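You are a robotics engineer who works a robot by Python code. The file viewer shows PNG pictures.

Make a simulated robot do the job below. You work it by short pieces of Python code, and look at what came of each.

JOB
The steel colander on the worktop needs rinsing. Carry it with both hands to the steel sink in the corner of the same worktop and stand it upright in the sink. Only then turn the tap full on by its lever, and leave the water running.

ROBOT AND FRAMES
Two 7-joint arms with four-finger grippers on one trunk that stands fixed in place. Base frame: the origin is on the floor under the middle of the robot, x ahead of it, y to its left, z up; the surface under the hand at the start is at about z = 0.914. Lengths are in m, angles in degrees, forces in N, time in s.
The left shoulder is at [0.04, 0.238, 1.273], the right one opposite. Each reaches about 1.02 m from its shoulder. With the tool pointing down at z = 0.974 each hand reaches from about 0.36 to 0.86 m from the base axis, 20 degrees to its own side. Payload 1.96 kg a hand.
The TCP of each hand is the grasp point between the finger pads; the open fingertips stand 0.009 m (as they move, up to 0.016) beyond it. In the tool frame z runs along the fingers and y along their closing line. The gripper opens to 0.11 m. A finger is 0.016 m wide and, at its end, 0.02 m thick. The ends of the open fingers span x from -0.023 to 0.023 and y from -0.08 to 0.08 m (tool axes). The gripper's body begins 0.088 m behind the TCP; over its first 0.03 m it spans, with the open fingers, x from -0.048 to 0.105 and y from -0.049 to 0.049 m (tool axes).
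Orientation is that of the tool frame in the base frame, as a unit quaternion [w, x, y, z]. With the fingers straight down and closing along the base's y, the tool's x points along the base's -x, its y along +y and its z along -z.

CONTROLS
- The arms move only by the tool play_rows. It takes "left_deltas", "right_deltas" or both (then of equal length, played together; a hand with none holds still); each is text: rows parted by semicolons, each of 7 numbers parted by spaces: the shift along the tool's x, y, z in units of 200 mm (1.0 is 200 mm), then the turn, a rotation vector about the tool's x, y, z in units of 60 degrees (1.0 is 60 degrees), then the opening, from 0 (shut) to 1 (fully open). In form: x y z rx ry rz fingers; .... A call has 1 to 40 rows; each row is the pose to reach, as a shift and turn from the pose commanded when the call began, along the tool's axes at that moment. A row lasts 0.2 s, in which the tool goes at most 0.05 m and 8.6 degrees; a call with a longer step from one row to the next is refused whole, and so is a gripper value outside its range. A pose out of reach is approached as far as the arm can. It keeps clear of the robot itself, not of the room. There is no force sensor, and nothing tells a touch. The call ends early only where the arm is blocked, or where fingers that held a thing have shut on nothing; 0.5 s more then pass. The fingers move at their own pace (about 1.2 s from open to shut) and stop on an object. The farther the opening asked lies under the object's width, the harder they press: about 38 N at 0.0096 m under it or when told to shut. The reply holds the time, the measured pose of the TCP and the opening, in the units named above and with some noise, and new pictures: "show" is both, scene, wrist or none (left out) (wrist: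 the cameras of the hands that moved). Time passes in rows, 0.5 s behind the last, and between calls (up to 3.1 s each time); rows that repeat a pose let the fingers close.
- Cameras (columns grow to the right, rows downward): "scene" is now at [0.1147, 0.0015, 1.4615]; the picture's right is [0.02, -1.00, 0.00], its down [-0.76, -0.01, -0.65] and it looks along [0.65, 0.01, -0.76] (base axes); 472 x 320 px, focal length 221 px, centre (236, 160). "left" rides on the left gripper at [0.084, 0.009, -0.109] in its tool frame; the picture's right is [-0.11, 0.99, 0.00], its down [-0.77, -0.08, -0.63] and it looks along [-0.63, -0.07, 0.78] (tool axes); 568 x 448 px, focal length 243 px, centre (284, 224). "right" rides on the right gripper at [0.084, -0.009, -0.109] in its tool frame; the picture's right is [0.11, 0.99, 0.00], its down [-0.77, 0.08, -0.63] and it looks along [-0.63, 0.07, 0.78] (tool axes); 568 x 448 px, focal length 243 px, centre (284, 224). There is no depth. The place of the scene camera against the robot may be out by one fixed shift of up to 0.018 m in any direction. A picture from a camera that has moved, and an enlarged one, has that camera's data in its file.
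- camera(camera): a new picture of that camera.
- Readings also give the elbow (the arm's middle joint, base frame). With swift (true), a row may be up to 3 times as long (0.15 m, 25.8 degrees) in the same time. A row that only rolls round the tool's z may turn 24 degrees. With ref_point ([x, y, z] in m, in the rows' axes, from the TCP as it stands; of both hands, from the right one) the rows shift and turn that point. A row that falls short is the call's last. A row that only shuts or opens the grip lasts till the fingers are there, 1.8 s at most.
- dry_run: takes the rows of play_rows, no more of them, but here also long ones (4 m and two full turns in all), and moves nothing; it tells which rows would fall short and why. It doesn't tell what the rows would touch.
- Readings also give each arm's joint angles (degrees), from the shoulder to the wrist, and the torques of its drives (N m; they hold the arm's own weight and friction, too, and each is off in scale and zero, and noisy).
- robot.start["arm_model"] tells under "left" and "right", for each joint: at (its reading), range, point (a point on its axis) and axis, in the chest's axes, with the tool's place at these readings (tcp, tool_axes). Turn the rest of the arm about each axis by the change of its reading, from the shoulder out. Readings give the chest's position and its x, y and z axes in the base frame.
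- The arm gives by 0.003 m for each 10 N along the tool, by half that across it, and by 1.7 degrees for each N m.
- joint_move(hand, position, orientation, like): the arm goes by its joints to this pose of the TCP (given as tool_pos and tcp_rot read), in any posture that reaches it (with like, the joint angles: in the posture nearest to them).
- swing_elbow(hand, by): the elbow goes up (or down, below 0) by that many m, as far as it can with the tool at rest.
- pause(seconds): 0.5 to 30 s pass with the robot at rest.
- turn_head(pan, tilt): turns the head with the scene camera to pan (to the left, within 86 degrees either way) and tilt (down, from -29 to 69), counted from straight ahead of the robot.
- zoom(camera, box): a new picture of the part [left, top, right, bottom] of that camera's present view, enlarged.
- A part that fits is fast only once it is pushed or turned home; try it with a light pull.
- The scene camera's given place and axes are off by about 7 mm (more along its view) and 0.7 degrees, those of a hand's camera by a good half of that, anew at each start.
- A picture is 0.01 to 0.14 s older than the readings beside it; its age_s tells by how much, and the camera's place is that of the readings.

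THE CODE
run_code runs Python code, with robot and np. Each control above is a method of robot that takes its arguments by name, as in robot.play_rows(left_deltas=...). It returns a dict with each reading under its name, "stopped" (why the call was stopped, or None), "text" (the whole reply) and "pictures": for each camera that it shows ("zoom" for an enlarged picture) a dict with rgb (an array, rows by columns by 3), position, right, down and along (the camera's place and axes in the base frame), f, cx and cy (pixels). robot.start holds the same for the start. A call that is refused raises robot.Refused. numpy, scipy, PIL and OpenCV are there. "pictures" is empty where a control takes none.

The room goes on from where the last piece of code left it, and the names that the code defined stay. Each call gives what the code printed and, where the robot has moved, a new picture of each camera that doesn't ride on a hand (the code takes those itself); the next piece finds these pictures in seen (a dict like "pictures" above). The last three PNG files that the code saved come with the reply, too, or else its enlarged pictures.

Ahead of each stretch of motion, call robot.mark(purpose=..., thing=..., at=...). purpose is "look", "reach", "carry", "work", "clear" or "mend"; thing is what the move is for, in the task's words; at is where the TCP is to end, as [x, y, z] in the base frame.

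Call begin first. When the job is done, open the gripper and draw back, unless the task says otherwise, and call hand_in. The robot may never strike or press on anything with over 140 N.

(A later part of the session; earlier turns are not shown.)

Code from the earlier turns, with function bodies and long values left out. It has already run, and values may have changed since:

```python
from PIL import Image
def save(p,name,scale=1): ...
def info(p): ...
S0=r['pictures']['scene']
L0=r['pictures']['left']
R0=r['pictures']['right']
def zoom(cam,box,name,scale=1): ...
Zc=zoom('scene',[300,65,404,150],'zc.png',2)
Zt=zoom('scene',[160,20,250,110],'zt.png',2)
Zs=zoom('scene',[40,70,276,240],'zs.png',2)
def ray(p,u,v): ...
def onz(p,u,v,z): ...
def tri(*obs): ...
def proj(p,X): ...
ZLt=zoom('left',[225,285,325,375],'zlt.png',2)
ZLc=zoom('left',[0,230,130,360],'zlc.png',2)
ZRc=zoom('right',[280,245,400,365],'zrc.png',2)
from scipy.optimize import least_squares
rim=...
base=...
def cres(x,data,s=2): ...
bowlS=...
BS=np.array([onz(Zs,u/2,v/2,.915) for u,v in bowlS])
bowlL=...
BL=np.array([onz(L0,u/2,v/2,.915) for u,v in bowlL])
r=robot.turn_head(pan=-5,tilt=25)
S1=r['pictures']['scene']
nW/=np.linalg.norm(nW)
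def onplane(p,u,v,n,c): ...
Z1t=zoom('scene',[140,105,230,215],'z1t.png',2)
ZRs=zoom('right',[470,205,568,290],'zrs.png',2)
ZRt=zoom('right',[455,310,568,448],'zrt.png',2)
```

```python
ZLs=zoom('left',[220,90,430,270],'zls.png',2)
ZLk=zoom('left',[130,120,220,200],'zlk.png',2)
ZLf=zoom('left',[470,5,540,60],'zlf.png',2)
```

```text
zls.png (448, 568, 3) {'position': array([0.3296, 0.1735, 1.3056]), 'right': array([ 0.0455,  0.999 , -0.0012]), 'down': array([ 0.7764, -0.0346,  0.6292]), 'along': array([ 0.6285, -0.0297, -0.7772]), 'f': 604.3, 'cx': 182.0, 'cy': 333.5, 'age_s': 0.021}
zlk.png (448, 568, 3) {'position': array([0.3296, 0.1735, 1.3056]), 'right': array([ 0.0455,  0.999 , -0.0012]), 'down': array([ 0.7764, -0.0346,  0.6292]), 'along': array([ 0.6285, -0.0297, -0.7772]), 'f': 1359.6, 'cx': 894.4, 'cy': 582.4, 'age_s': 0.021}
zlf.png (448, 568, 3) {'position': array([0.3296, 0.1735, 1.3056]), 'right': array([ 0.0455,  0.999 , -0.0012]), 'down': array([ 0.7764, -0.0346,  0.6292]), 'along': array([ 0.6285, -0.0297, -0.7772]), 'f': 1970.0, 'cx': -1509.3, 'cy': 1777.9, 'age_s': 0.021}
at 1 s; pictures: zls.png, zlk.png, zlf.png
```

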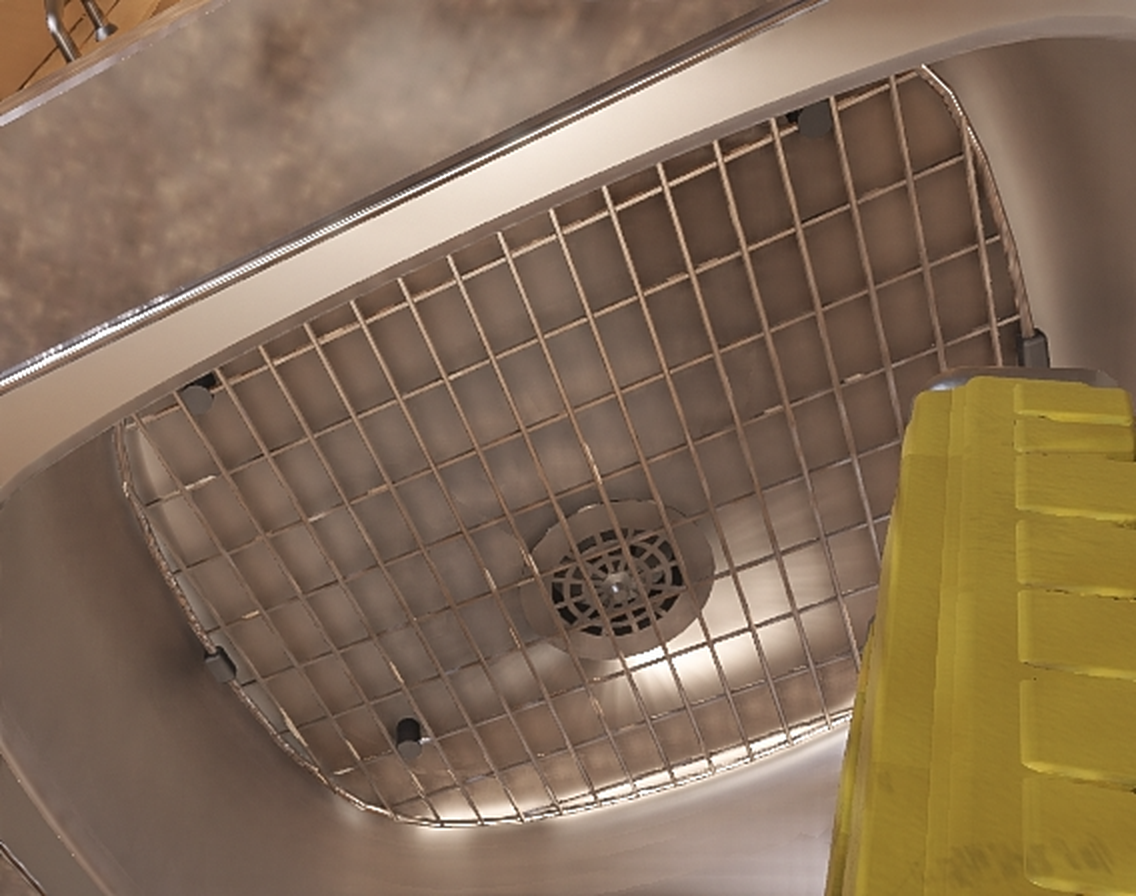

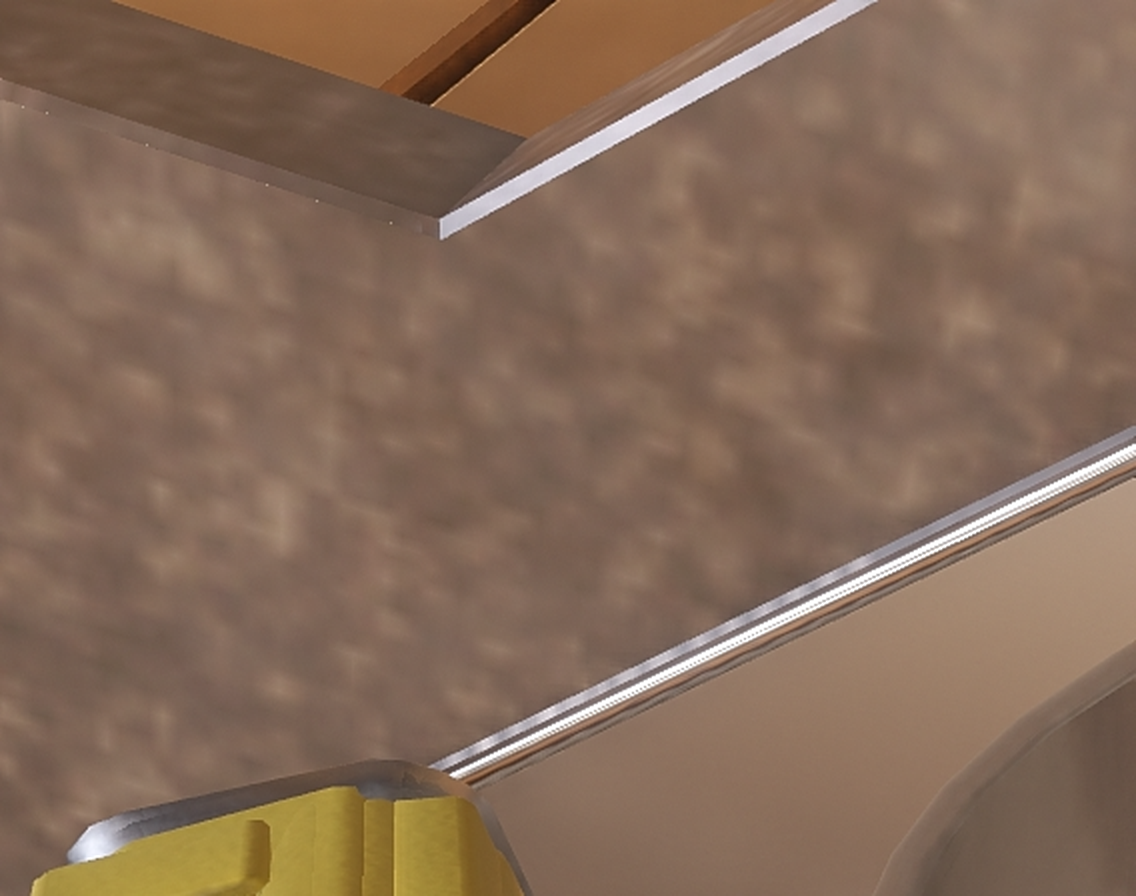

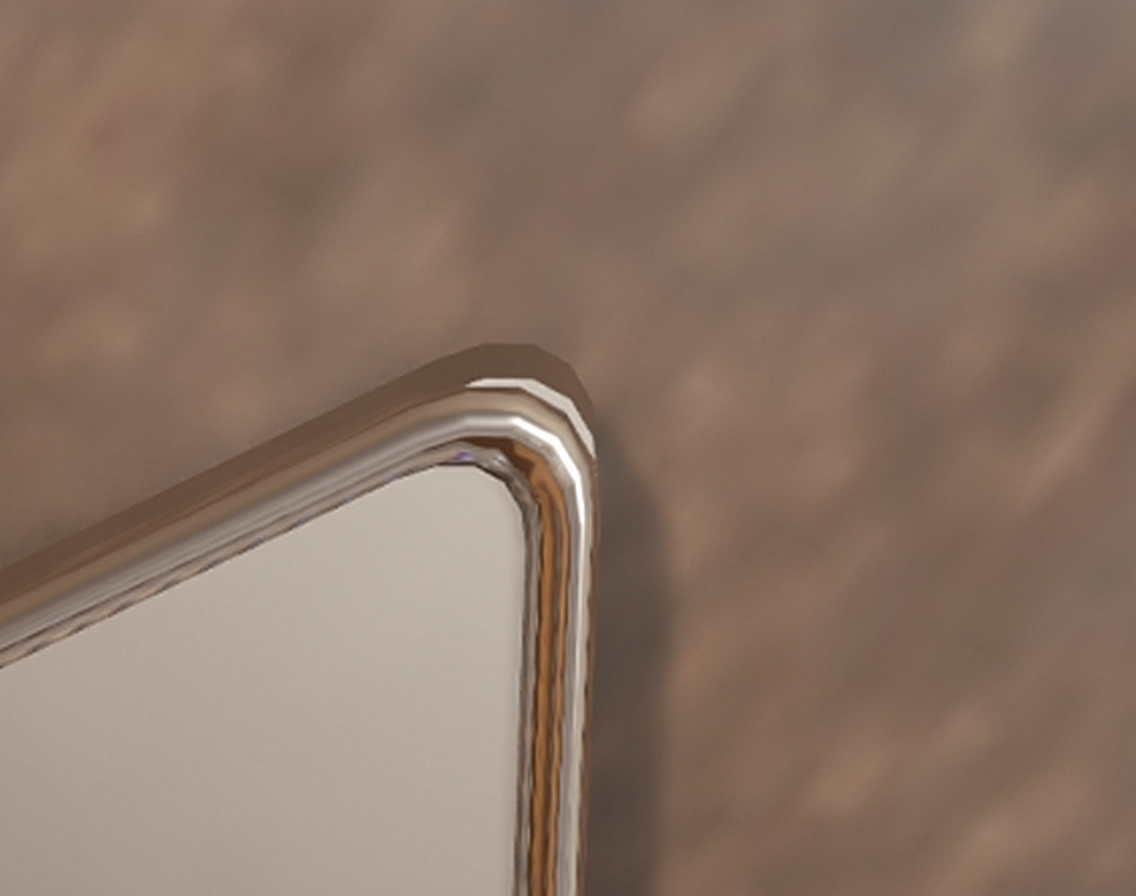

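```python
Z1s=zoom('scene',[50,220,220,320],'z1s.png',2)
Z1c=zoom('scene',[272,172,372,250],'z1c.png',2)
ZRk=zoom('right',[510,150,568,200],'zrk.png',2)
```

```text
z1s.png (320, 472, 3) {'position': array([ 0.1353, -0.0102,  1.5067]), 'right': array([-0.0875, -0.9962,  0.    ]), 'down': array([-0.4221,  0.0371, -0.9058]), 'along': array([ 0.9023, -0.0793, -0.4237]), 'f': 614.1, 'cx': 516.4, 'cy': -124.2, 'age_s': 0.043}
z1c.png (320, 472, 3) {'position': array([ 0.1353, -0.0102,  1.5067]), 'right': array([-0.0875, -0.9962,  0.    ]), 'down': array([-0.4221,  0.0371, -0.9058]), 'along': array([ 0.9023, -0.0793, -0.4237]), 'f': 907.5, 'cx': -116.8, 'cy': -49.2, 'age_s': 0.043}
zrk.png (448, 568, 3) {'position': array([ 0.2909, -0.5587,  1.3001]), 'right': array([-0.1066,  0.9943, -0.0026]), 'down': array([0.7721, 0.0844, 0.6298]), 'along': array([ 0.6264,  0.0652, -0.7767]), 'f': 2175.3, 'cx': -1976.6, 'cy': 663.0, 'age_s': 0.029}
at 1 s; pictures: z1s.png, z1c.png, zrk.png
```

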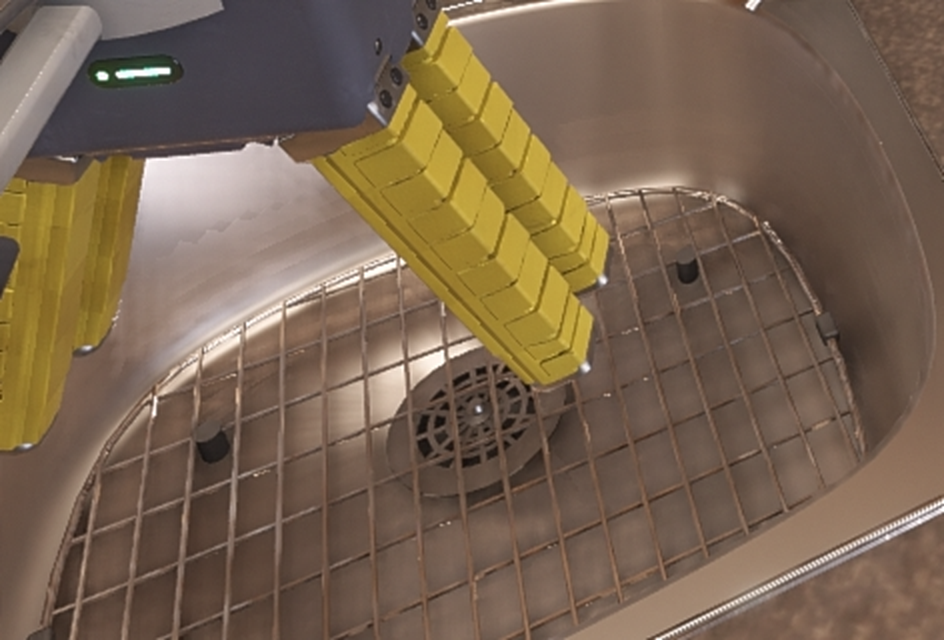

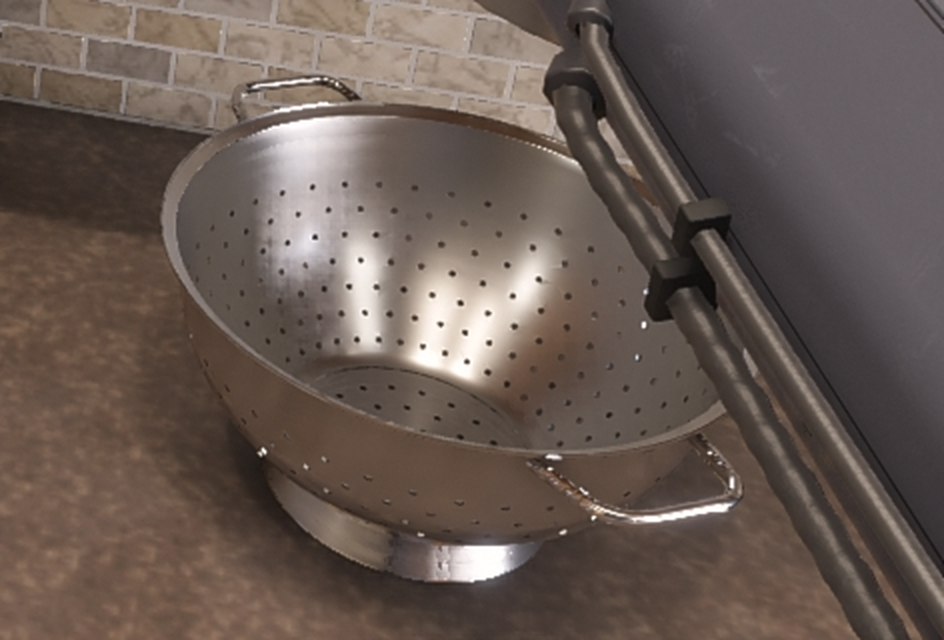

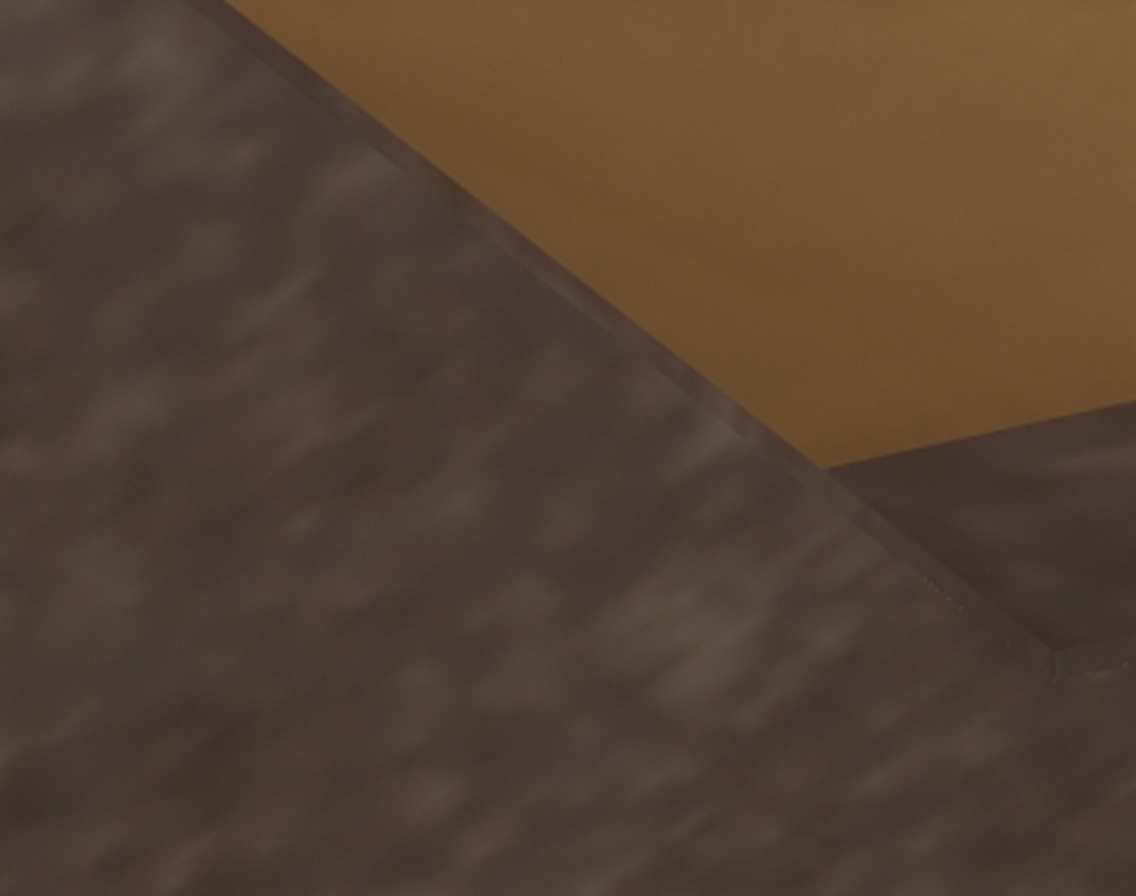

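```python
from scipy.spatial.transform import Rotation as Rot, Slerp
for p in (S0,S1,Zc,Zt,Zs,Z1t,Z1s,Z1c): p['cam']=0
for p in (L0,ZLt,ZLc,ZLs,ZLk,ZLf): p['cam']=1
for p in (R0,ZRc,ZRs,ZRt,ZRk): p['cam']=2
CE=np.zeros((3,6))
def cor(p,ce=None):
    e=(CE if ce is None else ce)[p['cam']]
    M=np.stack([p['right'],p['down'],p['along']],1); M2=M@Rot.from_rotvec(e[3:]).as_matrix()
    q=dict(p); q['position']=p['position']+M@e[:3]; q['right'],q['down'],q['along']=M2.T; return q
pts={
'drain':[(Zs,499,332),(ZLs,616,586),(ZRs,815,404),(Z1s,478,410)],
'FR':[(Zs,866,361),(ZRs,432,243),(S1,733*2/3,851*2/3)],
'FL':[(Zs,75,602),(ZLf,555,410)],
'corner':[(Zs,805,464),(ZLk,441,239),(ZRk,1054,680)],
'tip':[(Zt,492,533),(ZLt,527,200),(ZRt,742,118),(Z1t,473,586)],
'bend':[(Zt,541,484),(ZLt,440,315),(ZRt,652,172),(Z1t,516,541)],
'red':[(Zt,603,432),(ZLt,324,428),(Z1t,562,502)],
'blue':[(Zt,589,440),(ZLt,349,412),(Z1t,552,508)],
'wallc':[(Z1t,76,316),(ZRt,778,497)],
'footR':[(Zs,621,261),(ZLs,410,745),(Z1s,686,258)],
'bumpR':[(Zs,709,304),(ZLs,219,665),(Z1s,826,326)],
'bumpL':[(Zs,277,427),(ZLs,1033,352)],
'nh':[(Zc,697,484),(ZRc,662,240),(Z1c,735,500)],
'fh':[(Zc,368,82),(ZRc,555,798),(ZLc,470,793),(Z1c,327,80)],
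'spout':[(Zt,350,378),(ZLt,702,566),(Z1t,358,490)],
'collar':[(Zt,492,271),(ZRt,688,452),(Z1t,475,390)],
}
onz_pts={'corner':0.914,'wallc':0.914,'FR':0.919,'FL':0.919}
rim.append((Z1c,[(162,220),(180,163),(240,122),(340,103),(450,113),(550,141),(180,280),(240,350),(330,402),(440,437),(560,453),(650,447),(715,420)]))
base.append((Z1c,[(268,480),(295,523),(360,565),(440,582),(500,574),(535,552)]))
def cres2(x,data,ce):
    out=[]
    for p,ps in data:
        q=cor(p,ce)
        for u,v in ps:
            X=onz(q,u/2,v/2,x[2]); a=np.arctan2(X[1]-x[1],X[0]-x[0])
            P=lambda a:proj(q,np.array([x[0]+x[3]*np.cos(a),x[1]+x[3]*np.sin(a),x[2]]))
            p0=P(a);t=P(a+1e-3)-p0;t/=np.linalg.norm(t);e=np.array([u/2,v/2])-p0
            out.append((t[0]*e[1]-t[1]*e[0])/p['f']/0.002)
    return out
def BA():
    global CE,PT,RIM,BASE
    names=list(pts)
    x0=np.r_[np.zeros(18),[.7416,-.361,1.043,.121,.0619,.914],np.concatenate([tri(*[(p,u/2,v/2) for p,u,v in pts[n]])[0] for n in names])]
    sig=np.array([[.007,.007,.009,.009,.009,.009],[.0025,.0025,.0035,.005,.005,.005],[.0025,.0025,.0035,.005,.005,.005]])
    def res(x):
        ce=x[:18].reshape(3,6); c=x[18:24]; X=x[24:].reshape(-1,3); out=list((ce/sig).ravel())
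        out.append((c[5]-.914)/.002)
        for n,P in zip(names,X):
            for p,u,v in pts[n]: out+=list((proj(cor(p,ce),P)-[u/2,v/2])/p['f']/0.0015)
            if n in onz_pts: out.append((P[2]-onz_pts[n]-(c[5]-.914))/.0015)
        out+=cres2(c[:4],rim,ce)+cres2([c[0],c[1],c[5],c[4]],base,ce)
        return np.array(out)
    f=least_squares(res,x0,loss='soft_l1',x_scale=0.01)
    cov=np.linalg.inv(f.jac.T@f.jac); sd=np.sqrt(np.diag(cov))
    CE=f.x[:18].reshape(3,6); print(CE); print('col',f.x[18:24],sd[18:24],'rms',np.sqrt((f.fun**2).mean()))
    RIM=f.x[18:22]; PT=dict(zip(names,f.x[24:].reshape(-1,3)))
    for n,s in zip(names,sd[24:].reshape(-1,3)): print(n,PT[n],s,[np.round(proj(cor(p),PT[n])*2-[u,v]).tolist() for p,u,v in pts[n]])
BA()
```

```text
[[ 0.0006 -0.0084  0.0076 -0.015   0.0033 -0.0118]
 [ 0.0019  0.0011 -0.0108  0.0061  0.0091  0.0006]
 [-0.0061 -0.0004 -0.0079 -0.0007  0.0028 -0.003 ]]
col [ 0.7487 -0.3621  1.0402  0.1212  0.0621  0.9148] [0.0038 0.0037 0.0019 0.0007 0.0006 0.0022] rms 0.7449522522256462
drain [0.7361 0.311  0.7315] [0.0047 0.0039 0.0037] [[1.0, -0.0], [0.0, 1.0], [0.0, -5.0], [-1.0, -0.0]]
FR [ 0.5598 -0.0788  0.916 ] [0.0033 0.0033 0.0026] [[0.0, -0.0], [2.0, -4.0], [0.0, -2.0]]
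FL [0.3355 0.4589 0.92  ] [0.0028 0.0039 0.0026] [[0.0, 0.0], [0.0, 1.0]]
corner [ 0.4595 -0.0267  0.9142] [0.0029 0.0031 0.0024] [[-0.0, -0.0], [-1.0, -2.0], [-0.0, 3.0]]
tip [0.8644 0.1223 0.9639] [0.0049 0.0035 0.0024] [[-1.0, 1.0], [-2.0, 1.0], [-1.0, 2.0], [-2.0, 2.0]]
bend [0.8985 0.0976 0.9741] [0.005  0.0035 0.0024] [[-0.0, -1.0], [-2.0, -2.0], [-1.0, 6.0], [-4.0, 4.0]]
red [0.9336 0.0646 0.9852] [0.007  0.0035 0.0038] [[0.0, 0.0], [-0.0, -1.0], [-1.0, -1.0]]
blue [0.9279 0.0718 0.9839] [0.0072 0.0035 0.004 ] [[1.0, -1.0], [-0.0, -1.0], [-1.0, -0.0]]
wallc [1.4276 0.6041 0.9141] [0.0107 0.0069 0.0027] [[1.0, -2.0], [1.0, -1.0]]
footR [0.8502 0.1878 0.7376] [0.0083 0.0038 0.0079] [[-0.0, -1.0], [0.0, -1.0], [1.0, 1.0]]
bumpR [0.7703 0.0744 0.7494] [0.0063 0.0035 0.0062] [[-1.0, -0.0], [-0.0, 0.0], [1.0, 1.0]]
bumpL [0.5954 0.5083 0.7379] [0.007  0.0077 0.0112] [[0.0, -0.0], [0.0, -0.0]]
nh [ 0.6092 -0.4097  1.0354] [0.0034 0.0038 0.0021] [[-2.0, -1.0], [0.0, -2.0], [3.0, -4.0]]
fh [ 0.8929 -0.3628  1.0383] [0.0047 0.004  0.0021] [[2.0, 0.0], [1.0, -0.0], [2.0, 1.0], [1.0, 1.0]]
spout [0.7916 0.1669 1.0923] [0.0059 0.0033 0.0032] [[1.0, 1.0], [1.0, 2.0], [0.0, 1.0]]
collar [0.9919 0.1276 1.0475] [0.0057 0.0037 0.0023] [[0.0, -1.0], [0.0, -1.0], [-0.0, -1.0]]
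at 1 s; pictures: none, as the robot has not moved
```

```python
C0=RIM[:2].copy()
rows_={'inner':[(Z1c,[(176,225),(200,165),(260,128),(350,114),(450,124),(540,150)]),(ZRc,[(283,580),(310,660),(400,718),(550,750),(680,750)])],
'h1':[(Z1c,[(232,213),(282,192),(312,186),(345,184),(379,184),(415,187),(451,194),(487,204),(524,216),(559,232),(591,248)]),(ZRc,[(361,573),(394,594),(431,609),(473,622),(566,636),(616,637),(667,634),(523,254),(469,274)])],
'h2':[(ZRc,[(383,546),(415,563),(454,577),(495,587),(540,595),(586,597),(634,596),(683,591),(495,236)])]}
for k,d in rows_.items():
    f=least_squares(lambda x:cres2([C0[0],C0[1],x[0],x[1]],d,CE),[1.0,.11]); print(k,f.x,np.abs(f.fun).mean())
U=PT['FL']-PT['FR'];U[2]=0;print(np.linalg.norm(U));U/=np.linalg.norm(U);W=np.array([U[1],-U[0],0]);D=PT['drain'].copy();print(U,W)
uw=lambda P:np.stack([(P-D)@U,(P-D)@W],-1)
BS=np.array([onz(cor(Zs),u/2,v/2,.917) for u,v in bowlS]);BL=np.array([onz(cor(L0),u/2,v/2,.917) for u,v in bowlL])
grid=[(120,430),(130,500),(170,590),(219,665),(290,745),(350,800),(440,825),(560,812),(700,778),(850,715),(1030,330),(1000,210),(965,110),(925,68)]
GL=np.array([onz(cor(ZLs),u/2,v/2,.745) for u,v in grid])
feet=np.array([onz(cor(ZLs),u/2,v/2,.745) for u,v in [(410,745),(198,398),(815,120)]]+[onz(cor(Z1s),208/2,432/2,.745)])
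print('feet',uw(feet),'bump',uw(PT['bumpR']),uw(PT['bumpL']),'spout',uw(PT['spout']),uw(PT['FR']),uw(PT['FL']))
import cv2
img=np.full((900,900,3),255,np.uint8)
px=lambda P:(int(450-(P[1]-0.25)*1000),int(450-(P[0]-.7)*1000))
for A,c in ((BS,(255,0,0)),(BL,(0,0,255)),(GL,(0,150,0)),(feet,(0,0,0))):
    for P in A: cv2.circle(img,px(P),3,c,-1)
for n,P in PT.items(): cv2.circle(img,px(P),3,(150,0,150),-1); cv2.putText(img,n,px(P),0,.5,(0,0,0))
Image.fromarray(img).save('map.png')
# finger geometry in the tool frame
AM=robot.start['arm_model']; CH=np.array(robot.start['chest position'])
def fk(h,q):
    m=AM[h]; R=np.eye(3); t=np.zeros(3); P=[];A=[]
    for i in range(7):
        p=np.array(m['point'][i]);a=np.array(m['axis'][i]);a=a/np.linalg.norm(a)
        P.append(R@p+t+CH);A.append(R@a)
        Ri=Rot.from_rotvec(a*np.radians(q[i]-m['at'][i])).as_matrix()
        t=t+R@(p-Ri@p);R=R@Ri
    return R@np.array(m['tcp'])+t+CH,R@np.array(m['tool_axes']).T,np.array(P),np.array(A)
def q2R(q): return Rot.from_quat([q[1],q[2],q[3],q[0]]).as_matrix()
def R2q(R):
    q=Rot.from_matrix(R).as_quat(); return [float(q[3]),float(q[0]),float(q[1]),float(q[2])]
for h in ('left','right'): print(fk(h,robot.start[h+'_joint angles'])[:2]); print(fk(h,[0,0,0,0,0,0,0])[:3])
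```

```text
inner [1.0372 0.1146] 0.5743262866941645
h1 [1.0013 0.1083] 0.19881571614716734
h2 [0.9893 0.1042] 0.08151415502860854
0.5825351550482758
[-0.3851  0.9229  0.    ] [0.9229 0.3851 0.    ]
feet [[-0.1555  0.0518]
 [-0.1577 -0.2144]
 [ 0.1573 -0.2148]
 [ 0.158   0.0517]] bump [-0.2315 -0.0596] [ 0.2362 -0.0539] spout [-0.1544 -0.0043] [-0.2918 -0.3128] [ 0.2907 -0.3128]
(array([0.4122, 0.1713, 1.1966]), array([[-0.9982, -0.0605, -0.0008],
       [-0.0605,  0.9982, -0.0005],
       [ 0.0009, -0.0004, -1.    ]]))
(array([0.0397, 0.2387, 0.2588]), array([[-1.    ,  0.0001,  0.0001],
       [ 0.0001,  1.    ,  0.0001],
       [-0.0001,  0.0001, -1.    ]]), array([[0.0397, 0.1615, 1.2726],
       [0.0397, 0.2387, 1.2726],
       [0.0397, 0.2387, 1.1399],
       [0.0728, 0.2387, 0.8301],
       [0.0397, 0.2387, 0.7202],
       [0.0397, 0.2386, 0.4867],
       [0.0397, 0.2386, 0.4317]]))
(array([ 0.3744, -0.5497,  1.1918]), array([[-1.    , -0.0021,  0.    ],
       [-0.0021,  1.    , -0.0026],
       [-0.    , -0.0026, -1.    ]]))
(array([ 0.0397, -0.2379,  0.2588]), array([[-1.    , -0.0001,  0.0001],
       [-0.0001,  1.    , -0.    ],
       [-0.0001, -0.    , -1.    ]]), array([[ 0.0397, -0.1607,  1.2726],
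       [ 0.0397, -0.2379,  1.2726],
       [ 0.0397, -0.2379,  1.1398],
       [ 0.0728, -0.2379,  0.8301],
       [ 0.0397, -0.2378,  0.7202],
       [ 0.0397, -0.2379,  0.4866],
       [ 0.0397, -0.2378,  0.4316]]))
at 1 s; pictures: map.png
```

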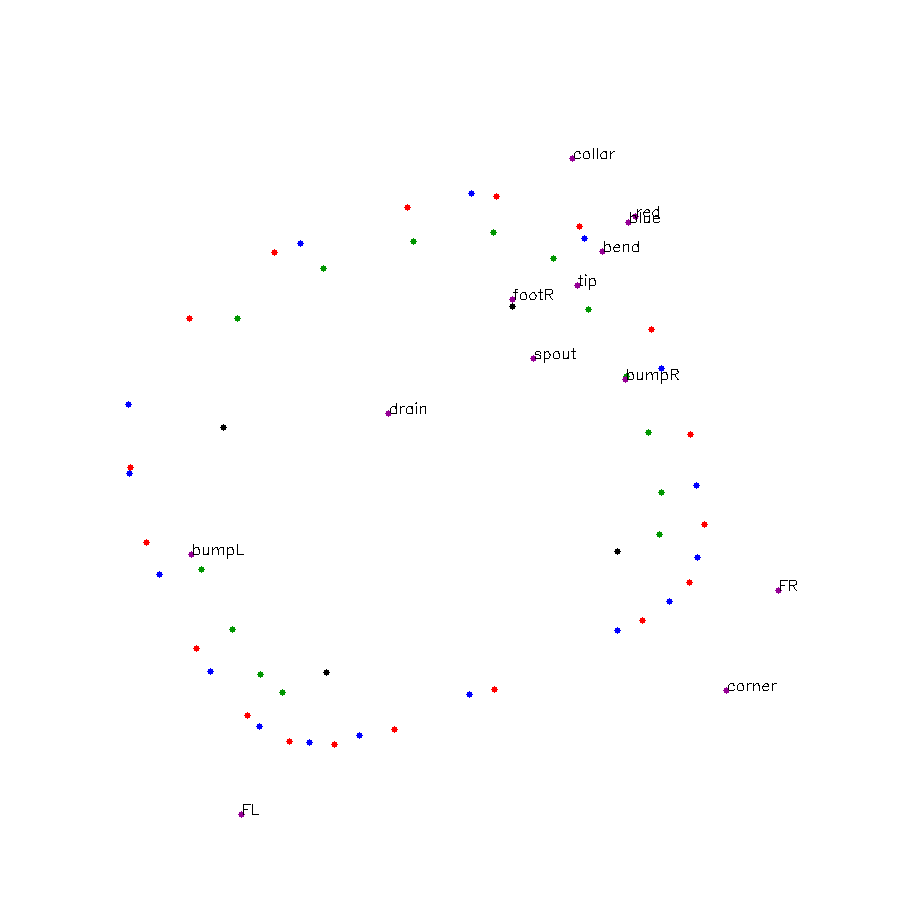

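```python
LIM=np.array(AM['left']['range'])
def grasp(h,c,psi,t,out=10,r=0.1125):
    s=1 if h=='left' else -1
    a=np.radians(psi);f=np.array([np.cos(a),np.sin(a),0]);l=np.array([-np.sin(a),np.cos(a),0]);up=np.array([0,0,1.])
    o=np.radians(out);t=np.radians(t)
    dn=-up*np.cos(o)-s*l*np.sin(o); y=l*np.cos(o)-s*up*np.sin(o)
    z=dn*np.cos(t)+f*np.sin(t); x=np.cross(y,z)
    return np.array(c)+s*l*r,np.stack([x,y,z],1)
def swivel(h,P):
    s=1 if h=='left' else -1
    a=P[5]-P[1];a/=np.linalg.norm(a);e=P[3]-P[1];up=np.array([0,0,1.])-a*a[2];up/=np.linalg.norm(up);o=s*np.cross(up,a)
    return np.degrees(np.arctan2(e@o,e@up))
def ik(h,p,R,q0,sw=None,bounds=True,w=1e-4):
    q0=np.array(q0,float)
    def res(q):
        X,Rr,P,A=fk(h,q)
        r=list(X-p)+list(Rot.from_matrix(Rr@R.T).as_rotvec()*.3)
        if sw is not None: r.append(((swivel(h,P)-sw+180)%360-180)*2e-4)
        else: r+=list((q-q0)*w*.1)
        return r
    f=least_squares(res,np.clip(q0,LIM[:,0]+1.1,LIM[:,1]-1.1),bounds=(LIM[:,0]+1,LIM[:,1]-1) if bounds else (-np.inf,np.inf))
    return f.x,np.linalg.norm(f.fun[:6])
qL0=robot.start['left_joint angles'];qR0=robot.start['right_joint angles']
print(swivel('left',fk('left',qL0)[2]),swivel('right',fk('right',qR0)[2]))
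np.set_printoptions(precision=3,suppress=True,linewidth=160)
cg=np.r_[C0,1.02]
for psi in (0,-10,-20):
  for t in (30,40):
    p,R=grasp('left',cg,psi,t)
    q,e=ik('left',p,R,qL0,90,False); P=fk('left',q)[2]; print(psi,t,'L',q.round(),round(e,4),P[3],P[5],round(P[5]@nW,3))
    p,R=grasp('right',cg,psi,t)
    for sw,q0 in ((-70,qR0),(0,[110,25,0,70,110,90,-50]),(100,[80,50,-90,70,-110,80,-60])):
        q,e=ik('right',p,R,q0,sw,False); P=fk('right',q)[2]; print('      R',sw,q.round(),round(e,4),P[3],P[5],round(P[5]@nW,3))
cf=np.array([.75,.21,.85])
for psi in (0,10):
    for h,q0 in (('left',qL0),('right',[80,50,-90,70,-110,80,-60])):
        p,R=grasp(h,cf,psi,35); q,e=ik(h,p,R,q0,90,False); P=fk(h,q)[2]; print(psi,h,q.round(),round(e,4),P[3],P[5])
```

```text
90.27697961300161 -89.19444806629765
0 30 L [  86.  -17.  -93.   46. -138.   77. -129.] 0.0 [0.451 0.076 1.239] [ 0.635 -0.215  1.214] 0.667
      R -70 [ 97.  -7. 110.  78.  87.  86.  79.] 0.0 [ 0.481 -0.216  1.312] [ 0.635 -0.509  1.214] 0.788
      R 0 [ 121.   21.  168.   78. -119.  331.  -60.] 0.0 [ 0.408 -0.406  1.454] [ 0.635 -0.509  1.214] 0.788
      R 100 [  72.   57.  -69.   78. -122.   73. -178.] 0.0 [ 0.3   -0.59   1.201] [ 0.635 -0.509  1.214] 0.788
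0 40 L [  84.  -15.  -94.   55. -153.   77. -118.] 0.0 [0.456 0.091 1.226] [ 0.602 -0.219  1.192] 0.639
      R -70 [ 96.  -9. 111.  85. 101.  86.  70.] 0.0 [ 0.481 -0.202  1.304] [ 0.602 -0.505  1.192] 0.756
      R 0 [122.  22. 167.  85.  85.  27.  67.] 0.0 [ 0.404 -0.411  1.458] [ 0.602 -0.505  1.192] 0.756
      R 100 [  66.   60.  -65.   85. -127.   61. -168.] 0.0 [ 0.272 -0.605  1.184] [ 0.602 -0.505  1.192] 0.756
-10 30 L [  86.  -18.  -93.   40. -129.   70. -144.] 0.0 [0.45  0.073 1.24 ] [ 0.662 -0.198  1.214] 0.685
      R -70 [ 97. -11. 111.  85.  91.  81.  86.] 0.0 [ 0.478 -0.186  1.318] [ 0.611 -0.487  1.214] 0.757
      R 0 [123.  20. 167.  85.  58.  20. 106.] 0.0 [ 0.402 -0.396  1.474] [ 0.611 -0.487  1.214] 0.757
      R 100 [  70.   59.  -68.   85. -132.   76. -162.] 0.0 [ 0.285 -0.6    1.197] [ 0.611 -0.487  1.214] 0.757
-10 40 L [  84.  -14.  -94.   52. -144.   67. -127.] 0.0 [0.459 0.102 1.226] [ 0.629 -0.196  1.192] 0.654
      R -70 [ 96. -13. 112.  92. 106.  80.  77.] 0.0 [ 0.477 -0.17   1.31 ] [ 0.58  -0.477  1.192] 0.725
      R 0 [ 124.   20. -193.   92.  112.   22.   51.] 0.0 [ 0.4   -0.398  1.476] [ 0.58  -0.477  1.192] 0.725
      R 100 [  64.   61.  -64.   92. -141.   67. -151.] 0.0 [ 0.262 -0.611  1.18 ] [ 0.58  -0.477  1.192] 0.724
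-20 30 L [  85.  -21.  -92.   27. -116.   65. -164.] 0.0 [0.439 0.048 1.24 ] [ 0.692 -0.185  1.214] 0.707
      R -70 [ 98. -15. 111.  92.  94.  75.  94.] 0.0 [ 0.473 -0.156  1.323] [ 0.592 -0.461  1.214] 0.729
      R 0 [ 126.   18. -193.   92.  438.   11. -261.] 0.0 [ 0.399 -0.383  1.49 ] [ 0.592 -0.461  1.214] 0.729
      R 100 [  69.   60.  -67.   92. -142.   81. -148.] 0.0 [ 0.278 -0.604  1.193] [ 0.592 -0.461  1.214] 0.728
-20 40 L [  84.  -14.  -94.   45. -132.   58. -142.] 0.0 [0.459 0.1   1.227] [ 0.66  -0.178  1.192] 0.675
      R -70 [ 97. -17. 113.  98. 110.  73.  85.] 0.0 [ 0.47  -0.137  1.314] [ 0.562 -0.446  1.192] 0.696
      R 0 [ 125.   18. -192.   98.  145.   20.   29.] 0.0 [ 0.4   -0.381  1.489] [ 0.562 -0.446  1.192] 0.696
      R 100 [  63.   61.  -64.   98. -153.   76. -138.] 0.0 [ 0.26  -0.611  1.176] [ 0.562 -0.446  1.192] 0.696
0 left [  64.   46.  -84.   83. -140.   50. -141.] 0.0 [0.34  0.533 1.13 ] [0.619 0.355 1.034]
0 right [  72.    3.  -99.   66. -155.   66. -112.] 0.0 [ 0.461 -0.225  1.134] [0.619 0.065 1.034]
10 left [  64.   46.  -85.   89. -153.   59. -125.] 0.0 [0.336 0.536 1.128] [0.596 0.33  1.034]
10 right [  73.    3.  -98.   62. -146.   56. -125.] 0.0 [ 0.461 -0.228  1.135] [0.646 0.045 1.034]
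at 1 s; pictures: none, as the robot has not moved
```

```python
psi,t=-10,35
pg,Rg=grasp('right',cg,psi,t)
for back in (0.10,0.2):
  p=pg-Rg[:,2]*back
  for sw in (100,130):
    for q0 in ([70,55,-60,90,80,-70,-10],[70,55,-60,90,-140,70,-150]):
        q,e=ik('right',p,Rg,q0,sw,False); print('back',back,'sw',sw,p,q.round(),round(e,4))
        if q[5]<0:
          p0=fk('right',qR0)[0]
          for s in np.linspace(0,1,9):
            X,R,P,A=fk('right',np.array(qR0)*(1-s)+q*s); d=p-p0; k=np.clip((X-p0)@d/(d@d),0,1)
            print('     tcp',X,'dev %.3f'%np.linalg.norm(X-p0-k*d),'n %.2f'%(X@nW),'z',R[:,2],'elb',P[3],'wr',P[5])
```

```text
back 0.1 sw 100 [ 0.67  -0.477  1.101] [ 74.  68. -67. 101.  91. -79.  70.] 0.0
     tcp [ 0.374 -0.55   1.192] dev 0.000 n 0.57 z [ 0.    -0.003 -1.   ] elb [ 0.471 -0.221  1.375] wr [ 0.374 -0.549  1.42 ]
     tcp [ 0.253 -0.674  1.31 ] dev 0.210 n 0.51 z [-0.311 -0.468 -0.827] elb [ 0.472 -0.289  1.357] wr [ 0.324 -0.567  1.498]
     tcp [ 0.149 -0.706  1.495] dev 0.409 n 0.43 z [-0.645 -0.693 -0.321] elb [ 0.463 -0.353  1.338] wr [ 0.296 -0.548  1.568]
     tcp [ 0.128 -0.628  1.696] dev 0.566 n 0.37 z [-0.768 -0.539  0.347] elb [ 0.445 -0.413  1.316] wr [ 0.303 -0.506  1.617]
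     tcp [ 0.229 -0.476  1.827] dev 0.656 n 0.40 z [-0.508 -0.088  0.857] elb [ 0.419 -0.467  1.295] wr [ 0.344 -0.456  1.631]
     tcp [ 0.425 -0.331  1.813] dev 0.661 n 0.52 z [0.068 0.383 0.921] elb [ 0.384 -0.517  1.274] wr [ 0.41  -0.418  1.603]
     tcp [ 0.627 -0.272  1.639] dev 0.559 n 0.68 z [0.648 0.591 0.48 ] elb [ 0.341 -0.563  1.255] wr [ 0.48  -0.407  1.53 ]
     tcp [ 0.728 -0.331  1.366] dev 0.308 n 0.80 z [ 0.871  0.433 -0.23 ] elb [ 0.29  -0.603  1.241] wr [ 0.53  -0.43   1.419]
     tcp [ 0.67  -0.477  1.101] dev 0.000 n 0.81 z [ 0.59   0.04  -0.807] elb [ 0.23  -0.637  1.232] wr [ 0.536 -0.486  1.285]
back 0.1 sw 100 [ 0.67  -0.477  1.101] [  74.   68.  -67.  101. -134.   79. -155.] 0.0
back 0.1 sw 130 [ 0.67  -0.477  1.101] [  46.   53.  -20.  101.   90. -109.   70.] 0.0
     tcp [ 0.374 -0.55   1.192] dev 0.000 n 0.57 z [ 0.    -0.003 -1.   ] elb [ 0.471 -0.221  1.375] wr [ 0.374 -0.549  1.42 ]
     tcp [ 0.264 -0.67   1.261] dev 0.177 n 0.52 z [-0.383 -0.424 -0.821] elb [ 0.478 -0.276  1.328] wr [ 0.351 -0.573  1.448]
     tcp [ 0.19  -0.734  1.41 ] dev 0.340 n 0.47 z [-0.668 -0.682 -0.298] elb [ 0.474 -0.329  1.28 ] wr [ 0.342 -0.579  1.478]
     tcp [ 0.201 -0.715  1.59 ] dev 0.465 n 0.48 z [-0.661 -0.644  0.386] elb [ 0.458 -0.38   1.233] wr [ 0.352 -0.569  1.502]
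     tcp [ 0.316 -0.623  1.715] dev 0.532 n 0.54 z [-0.286 -0.331  0.899] elb [ 0.433 -0.427  1.191] wr [ 0.381 -0.548  1.511]
     tcp [ 0.494 -0.504  1.712] dev 0.536 n 0.66 z [0.307 0.081 0.948] elb [ 0.398 -0.472  1.156] wr [ 0.424 -0.523  1.496]
     tcp [ 0.655 -0.419  1.563] dev 0.446 n 0.77 z [0.8   0.356 0.483] elb [ 0.357 -0.513  1.128] wr [ 0.472 -0.5    1.453]
     tcp [ 0.721 -0.409  1.326] dev 0.241 n 0.83 z [ 0.91   0.339 -0.24 ] elb [ 0.31 -0.55  1.11] wr [ 0.514 -0.486  1.381]
     tcp [ 0.67  -0.477  1.101] dev 0.000 n 0.81 z [ 0.59   0.04  -0.807] elb [ 0.259 -0.584  1.103] wr [ 0.536 -0.486  1.285]
back 0.1 sw 130 [ 0.67  -0.477  1.101] [  46.   53.  -20.  101. -160.  109. -180.] 0.0
back 0.2 sw 100 [ 0.611 -0.481  1.181] [ 91.  75. -76. 110. 101. -86.  74.] 0.0
     tcp [ 0.374 -0.55   1.192] dev 0.000 n 0.57 z [ 0.    -0.003 -1.   ] elb [ 0.471 -0.221  1.375] wr [ 0.374 -0.549  1.42 ]
     tcp [ 0.24  -0.677  1.323] dev 0.227 n 0.50 z [-0.283 -0.487 -0.826] elb [ 0.468 -0.295  1.373] wr [ 0.304 -0.566  1.511]
     tcp [ 0.109 -0.698  1.515] dev 0.444 n 0.39 z [-0.644 -0.692 -0.327] elb [ 0.454 -0.365  1.368] wr [ 0.256 -0.541  1.589]
     tcp [ 0.057 -0.597  1.716] dev 0.615 n 0.30 z [-0.823 -0.47   0.318] elb [ 0.431 -0.429  1.36 ] wr [ 0.244 -0.49   1.644]
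     tcp [ 0.136 -0.423  1.846] dev 0.708 n 0.30 z [-0.601  0.052  0.797] elb [ 0.399 -0.487  1.348] wr [ 0.273 -0.435  1.665]
     tcp [ 0.329 -0.275  1.838] dev 0.704 n 0.41 z [-0.018  0.536  0.844] elb [ 0.359 -0.54   1.333] wr [ 0.333 -0.397  1.646]
     tcp [ 0.541 -0.237  1.681] dev 0.560 n 0.59 z [0.599 0.684 0.416] elb [ 0.311 -0.587  1.316] wr [ 0.404 -0.393  1.586]
     tcp [ 0.656 -0.324  1.43 ] dev 0.298 n 0.73 z [ 0.856  0.449 -0.257] elb [ 0.253 -0.626  1.299] wr [ 0.461 -0.426  1.489]
     tcp [ 0.611 -0.481  1.181] dev 0.000 n 0.75 z [ 0.59   0.04  -0.807] elb [ 0.186 -0.657  1.282] wr [ 0.477 -0.49   1.365]
back 0.2 sw 100 [ 0.611 -0.481  1.181] [  91.   75.  -76.  110. -129.   86. -156.] 0.0
back 0.2 sw 130 [ 0.611 -0.481  1.181] [  50.   59.  -17.  110.  105. -121.   82.] 0.0
     tcp [ 0.374 -0.55   1.192] dev 0.000 n 0.57 z [ 0.    -0.003 -1.   ] elb [ 0.471 -0.221  1.375] wr [ 0.374 -0.549  1.42 ]
     tcp [ 0.254 -0.675  1.26 ] dev 0.186 n 0.51 z [-0.371 -0.431 -0.822] elb [ 0.477 -0.282  1.332] wr [ 0.339 -0.576  1.447]
     tcp [ 0.164 -0.739  1.411] dev 0.358 n 0.45 z [-0.671 -0.68  -0.296] elb [ 0.471 -0.341  1.287] wr [ 0.316 -0.584  1.478]
     tcp [ 0.155 -0.712  1.597] dev 0.489 n 0.43 z [-0.692 -0.603  0.397] elb [ 0.453 -0.398  1.246] wr [ 0.313 -0.575  1.506]
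     tcp [ 0.252 -0.608  1.731] dev 0.556 n 0.48 z [-0.336 -0.236  0.912] elb [ 0.424 -0.45   1.208] wr [ 0.329 -0.555  1.523]
     tcp [ 0.42  -0.482  1.736] dev 0.549 n 0.58 z [0.254 0.21  0.944] elb [ 0.387 -0.498  1.178] wr [ 0.362 -0.529  1.521]
     tcp [ 0.577 -0.399  1.599] dev 0.426 n 0.69 z [0.755 0.471 0.457] elb [ 0.342 -0.542  1.157] wr [ 0.405 -0.506  1.495]
     tcp [ 0.647 -0.401  1.381] dev 0.218 n 0.75 z [ 0.877  0.399 -0.267] elb [ 0.292 -0.58   1.146] wr [ 0.448 -0.492  1.441]
     tcp [ 0.611 -0.481  1.181] dev 0.000 n 0.75 z [ 0.59   0.04  -0.807] elb [ 0.24  -0.613  1.147] wr [ 0.477 -0.49   1.365]
back 0.2 sw 130 [ 0.611 -0.481  1.181] [  50.   59.  -17.  110. -158.  121. -181.] 0.0
at 1 s; pictures: none, as the robot has not moved
```

```python
mW=np.array([-nW[1],nW[0],0])
def fkv(h,Q):
    Q=np.atleast_2d(Q);n=len(Q);m=AM[h];R=np.tile(np.eye(3),(n,1,1));t=np.zeros((n,3));P=[]
    for i in range(7):
        p=np.array(m['point'][i]);a=np.array(m['axis'][i]);a=a/np.linalg.norm(a)
        P.append(R@p+t+CH)
        Ri=Rot.from_rotvec(a[None]*np.radians(Q[:,i]-m['at'][i])[:,None]).as_matrix()
        t=t+np.einsum('nij,nj->ni',R,p-Ri@p);R=R@Ri
    return R@np.array(m['tcp'])+t+CH,R@np.array(m['tool_axes']).T,np.stack(P,1)
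def handpts(w):
    o=w/2+.022
    P=[(x,y,.012) for x in(-.023,.023) for y in(-o,o)]+[(x,y,-.04) for x in(-.023,.023) for y in(-(o+.05)/2,(o+.05)/2)]
    P+=[(x,y,z) for x in(-.048,.048) for y in(-.05,.05) for z in(-.088,-.15)]+[(x,y,z) for x in(.07,.105) for y in(-.03,.03) for z in(-.09,-.135)]
    return np.array(P)
def spheres(h,Q,w=.11):
    X,R,P=fkv(h,Q);H=X[:,None]+np.einsum('nij,kj->nki',R,handpts(w))
    A=[P[:,1]*(1-s)+P[:,3]*s for s in(.4,.6,.8,1)]+[P[:,3]*(1-s)+P[:,5]*s for s in(.25,.5,.75,1)]+[P[:,6]]
    return np.concatenate([H,np.stack(A,1)],1),np.r_[np.zeros(H.shape[1]),[.065]*4,[.055]*3,.07,.05]
def corner_d(*ds):
    ds=np.stack(ds,-1);return np.linalg.norm(np.maximum(ds,0),axis=-1)+np.minimum(ds.max(-1),0)
def envd(S,col=True):
    n=S@nW;m=S@mW;z=S[...,2]
    d=[corner_d(.40-n,z-.92),corner_d(.72-n,1.36-z),corner_d(.66-n,1.35-z,m+.30),1.09-n,corner_d(.96-n,z-1.22,m+.30)]
    if col:d.append(corner_d(np.linalg.norm(S[...,:2]-C0,axis=-1)-.15,z-1.042))
    return np.stack(d,-1)
SL,rL=spheres('left',qL0)
def seg(qa,qb,N=15):
    s=np.linspace(0,1,N)[:,None];Q=np.array(qa)*(1-s)+np.array(qb)*s
    X,R,P=fkv('right',Q);d=X[-1]-X[0];k=np.clip((X-X[0])@d/(d@d+1e-9),0,1)
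    dev=np.linalg.norm(X-X[0]-k[:,None]*d,axis=1).max();sink=min(X[0,2],X[-1,2])-X[:,2].min()
    S,r=spheres('right',Q);cl=(envd(S).min(-1)-r).min(1)
    body=(np.linalg.norm(S[...,:2]-[0.02,0],axis=-1)-.17-r).min()
    oth=(np.linalg.norm(S[:,:,None]-SL[0],axis=-1)-r[:,None]-rL).min()
    L=np.linalg.norm(np.diff(X,axis=0),axis=1).sum();ang=Rot.from_matrix(R[1:]@R[:-1].transpose(0,2,1)).magnitude().sum()
    return dict(dev=dev,sink=sink,cl=cl,body=body,oth=oth,L=L,ang=ang,J=np.linalg.norm(Q[-1]-Q[0]),X=X,R=R,P=P,Q=Q)
def cost(x,qe):
    qs=[qR0]+list(x.reshape(-1,7))+[qe];c=0
    for i,(a,b) in enumerate(zip(qs,qs[1:])):
        g=seg(a,b);need=np.full(15,.06)
        if i==0: need[:3]=[0,.025,.04]
        if i==len(qs)-2: need[-2:]=[.05,0]
        c+=g['L']+.1*g['ang']+g['J']/400+30*(max(0,g['dev']-.16)+max(0,g['sink']-.03)+np.maximum(need-g['cl'],0).max()+max(0,.03-g['body'])+max(0,.08-g['oth']))
    return c
from scipy.optimize import minimize
import time
ppre=pg-Rg[:,2]*.07+np.array([-.09,0.01,0.04])
sols=[];rng=np.random.default_rng(0);t0=time.time()
for q0 in ([70,55,-60,90,80,-70,60],[70,55,-60,90,-140,70,-150]):
    qe,e=ik('right',ppre,Rg,q0,100);print(ppre,qe.round(),e)
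    for k in range(6):
        x0=(np.array(qR0)+qe)/2+rng.normal(size=7)*[15,20,50,30,60,40,40];x0[3]-=30;x0=np.clip(x0,LIM[:,0]+8,LIM[:,1]-8)
        f=minimize(lambda x:cost(x*100,qe),x0/100,method='SLSQP',bounds=(LIM+[6,-6])/100,options=dict(maxiter=60,eps=1e-3))
        sols.append((f.fun,f.x*100,qe));print(round(f.fun,2),(f.x*100).round(),round(time.time()-t0))
```

```text
[ 0.598 -0.466  1.116] [ 70.  75. -61. 115.  93. -84.  77.] 6.3993790158448e-09
9.93 [ 119.   74.    7.  132.   93. -158.  155.] 1
10.54 [  7.  37. -35. 125.  69.  72.  -4.] 1
10.01 [  55.  -10.  -13.  138. -115.   49.   99.] 2
6.06 [ 53.  -5. -33.  98.  31. 117.  73.] 3
9.67 [  60.  -14.   20.  138. -101.  109.  130.] 3
3.45 [ 65. -11. -39. 137.  44. 157.  56.] 5
[ 0.598 -0.466  1.116] [  70.   75.  -61.  115. -136.   84. -151.] 8.884806808926691e-09
2.46 [ 60.  -0.  -6. 138. -96. 155. -79.] 7
2.57 [  54.   10.  -10.  138.  -91.  158. -140.] 7
2.6 [ 63.  20. -21. 138. -76. 158. -93.] 8
2.49 [ 66.   5. -12. 138. -90. 156. -79.] 9
3.13 [ 114.   37.    1.  138. -104.  158.  -91.] 10
2.57 [  74.   -5.    2.  138. -108.  158.  -76.] 10
at 1 s; pictures: none, as the robot has not moved
```

```python
sols.sort(key=lambda s:s[0])
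def showpath(qs):
    for a,b in zip(qs,qs[1:]):
        g=seg(a,b,9);print({k:round(float(g[k]),3) for k in('dev','sink','body','oth','L','ang','J')})
        for i in range(9): print('   ',g['Q'][i].round(),'tcp',g['X'][i],'z',g['R'][i][:,2].round(2),'elb',g['P'][i,3],'wr',g['P'][i,5],'cl %.3f'%g['cl'][i])
showpath([qR0,sols[0][1],sols[0][2]])
showpath([qR0,sols[0][2]])
```

```text
{'dev': 0.146, 'sink': 0.0, 'body': 0.03, 'oth': 0.199, 'L': 0.576, 'ang': 1.06, 'J': 197.867}
    [102.  -6.  78. 116.  34. 118.  28.] tcp [ 0.374 -0.55   1.192] z [ 0. -0. -1.] elb [ 0.471 -0.221  1.375] wr [ 0.374 -0.549  1.42 ] cl 0.023
    [ 97.  -6.  68. 119.  17. 122.  15.] tcp [ 0.302 -0.533  1.224] z [-0.25 -0.01 -0.97] elb [ 0.478 -0.225  1.34 ] wr [ 0.357 -0.531  1.445] cl 0.046
    [ 92.  -5.  57. 121.   1. 127.   2.] tcp [ 0.247 -0.497  1.264] z [-0.44  0.02 -0.9 ] elb [ 0.482 -0.228  1.305] wr [ 0.349 -0.501  1.468] cl 0.067
    [ 87.  -4.  47. 124. -15. 132. -12.] tcp [ 0.213 -0.444  1.3  ] z [-0.59  0.08 -0.81] elb [ 0.483 -0.23   1.269] wr [ 0.347 -0.462  1.484] cl 0.086
    [ 81.  -3.  36. 127. -31. 136. -25.] tcp [ 0.198 -0.38   1.326] z [-0.67  0.16 -0.73] elb [ 0.481 -0.231  1.231] wr [ 0.35  -0.416  1.492] cl 0.112
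    [ 76.  -3.  26. 130. -47. 141. -39.] tcp [ 0.197 -0.311  1.336] z [-0.7   0.23 -0.67] elb [ 0.476 -0.231  1.194] wr [ 0.357 -0.364  1.489] cl 0.148
    [ 71.  -2.  15. 132. -63. 146. -52.] tcp [ 0.204 -0.243  1.327] z [-0.7   0.3  -0.65] elb [ 0.468 -0.231  1.156] wr [ 0.363 -0.311  1.475] cl 0.131
    [ 65.  -1.   5. 135. -79. 150. -66.] tcp [ 0.213 -0.181  1.3  ] z [-0.67  0.34 -0.66] elb [ 0.455 -0.231  1.117] wr [ 0.366 -0.257  1.45 ] cl 0.122
    [ 60.  -0.  -6. 138. -96. 155. -79.] tcp [ 0.218 -0.127  1.259] z [-0.64  0.35 -0.69] elb [ 0.439 -0.231  1.08 ] wr [ 0.364 -0.206  1.415] cl 0.095
{'dev': 0.158, 'sink': 0.0, 'body': 0.03, 'oth': 0.13, 'L': 0.656, 'ang': 1.692, 'J': 145.616}
    [ 60.  -0.  -6. 138. -96. 155. -79.] tcp [ 0.218 -0.127  1.259] z [-0.64  0.35 -0.69] elb [ 0.439 -0.231  1.08 ] wr [ 0.364 -0.206  1.415] cl 0.095
    [  61.    9.  -13.  135. -101.  146.  -88.] tcp [ 0.256 -0.101  1.26 ] z [-0.55  0.47 -0.69] elb [ 0.439 -0.3    1.089] wr [ 0.382 -0.207  1.417] cl 0.104
    [  62.   18.  -20.  132. -106.  137.  -97.] tcp [ 0.307 -0.085  1.249] z [-0.42  0.56 -0.71] elb [ 0.429 -0.367  1.104] wr [ 0.403 -0.213  1.412] cl 0.115
    [  64.   28.  -27.  129. -111.  128. -106.] tcp [ 0.369 -0.088  1.23 ] z [-0.25  0.61 -0.75] elb [ 0.409 -0.432  1.122] wr [ 0.425 -0.228  1.4  ] cl 0.137
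    [  65.   37.  -33.  126. -116.  119. -115.] tcp [ 0.437 -0.115  1.204] z [-0.05  0.61 -0.79] elb [ 0.38  -0.492  1.143] wr [ 0.447 -0.254  1.384] cl 0.138
    [  66.   47.  -40.  123. -121.  110. -124.] tcp [ 0.501 -0.169  1.176] z [ 0.16  0.54 -0.83] elb [ 0.341 -0.546  1.166] wr [ 0.466 -0.292  1.365] cl 0.105
    [  67.   56.  -47.  121. -126.  102. -133.] tcp [ 0.555 -0.248  1.151] z [ 0.34  0.42 -0.84] elb [ 0.294 -0.592  1.19 ] wr [ 0.477 -0.343  1.343] cl 0.075
    [  68.   66.  -54.  118. -131.   93. -142.] tcp [ 0.589 -0.35   1.13 ] z [ 0.49  0.24 -0.84] elb [ 0.239 -0.63   1.214] wr [ 0.477 -0.405  1.321] cl 0.055
    [  70.   75.  -61.  115. -136.   84. -151.] tcp [ 0.598 -0.466  1.116] z [ 0.59  0.04 -0.81] elb [ 0.178 -0.658  1.238] wr [ 0.464 -0.475  1.3  ] cl 0.017
{'dev': 0.497, 'sink': 0.0, 'body': 0.066, 'oth': 0.265, 'L': 1.464, 'ang': 4.035, 'J': 298.655}
    [102.  -6.  78. 116.  34. 118.  28.] tcp [ 0.374 -0.55   1.192] z [ 0. -0. -1.] elb [ 0.471 -0.221  1.375] wr [ 0.374 -0.549  1.42 ] cl 0.023
    [ 98.   4.  61. 116.  12. 114.   6.] tcp [ 0.213 -0.581  1.283] z [-0.44 -0.05 -0.9 ] elb [ 0.472 -0.296  1.353] wr [ 0.312 -0.571  1.487] cl 0.071
    [ 94.  14.  44. 116.  -9. 109. -16.] tcp [ 0.103 -0.523  1.403] z [-0.75  0.14 -0.64] elb [ 0.461 -0.367  1.328] wr [ 0.274 -0.555  1.549] cl 0.084
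    [ 90.  24.  26. 116. -30. 105. -39.] tcp [ 0.089 -0.404  1.51 ] z [-0.79  0.49 -0.37] elb [ 0.437 -0.432  1.303] wr [ 0.27  -0.514  1.594] cl 0.063
    [ 86.  34.   9. 115. -51. 101. -61.] tcp [ 0.179 -0.28   1.561] z [-0.54  0.82 -0.21] elb [ 0.404 -0.492  1.28 ] wr [ 0.301 -0.466  1.609] cl 0.050
    [ 82.  45.  -9. 115. -72.  96. -84.] tcp [ 0.334 -0.208  1.529] z [-0.1   0.96 -0.25] elb [ 0.36  -0.545  1.26 ] wr [ 0.357 -0.428  1.585] cl 0.066
    [  78.   55.  -26.  115.  -93.   92. -106.] tcp [ 0.49  -0.222  1.419] z [ 0.32  0.84 -0.44] elb [ 0.307 -0.591  1.245] wr [ 0.418 -0.414  1.52 ] cl 0.068
    [  74.   65.  -44.  115. -115.   88. -129.] tcp [ 0.588 -0.319  1.267] z [ 0.56  0.49 -0.67] elb [ 0.246 -0.629  1.237] wr [ 0.461 -0.43   1.42 ] cl 0.037
    [  70.   75.  -61.  115. -136.   84. -151.] tcp [ 0.598 -0.466  1.116] z [ 0.59  0.04 -0.81] elb [ 0.178 -0.658  1.238] wr [ 0.464 -0.475  1.3  ] cl 0.017
at 1 s; pictures: none, as the robot has not moved
```

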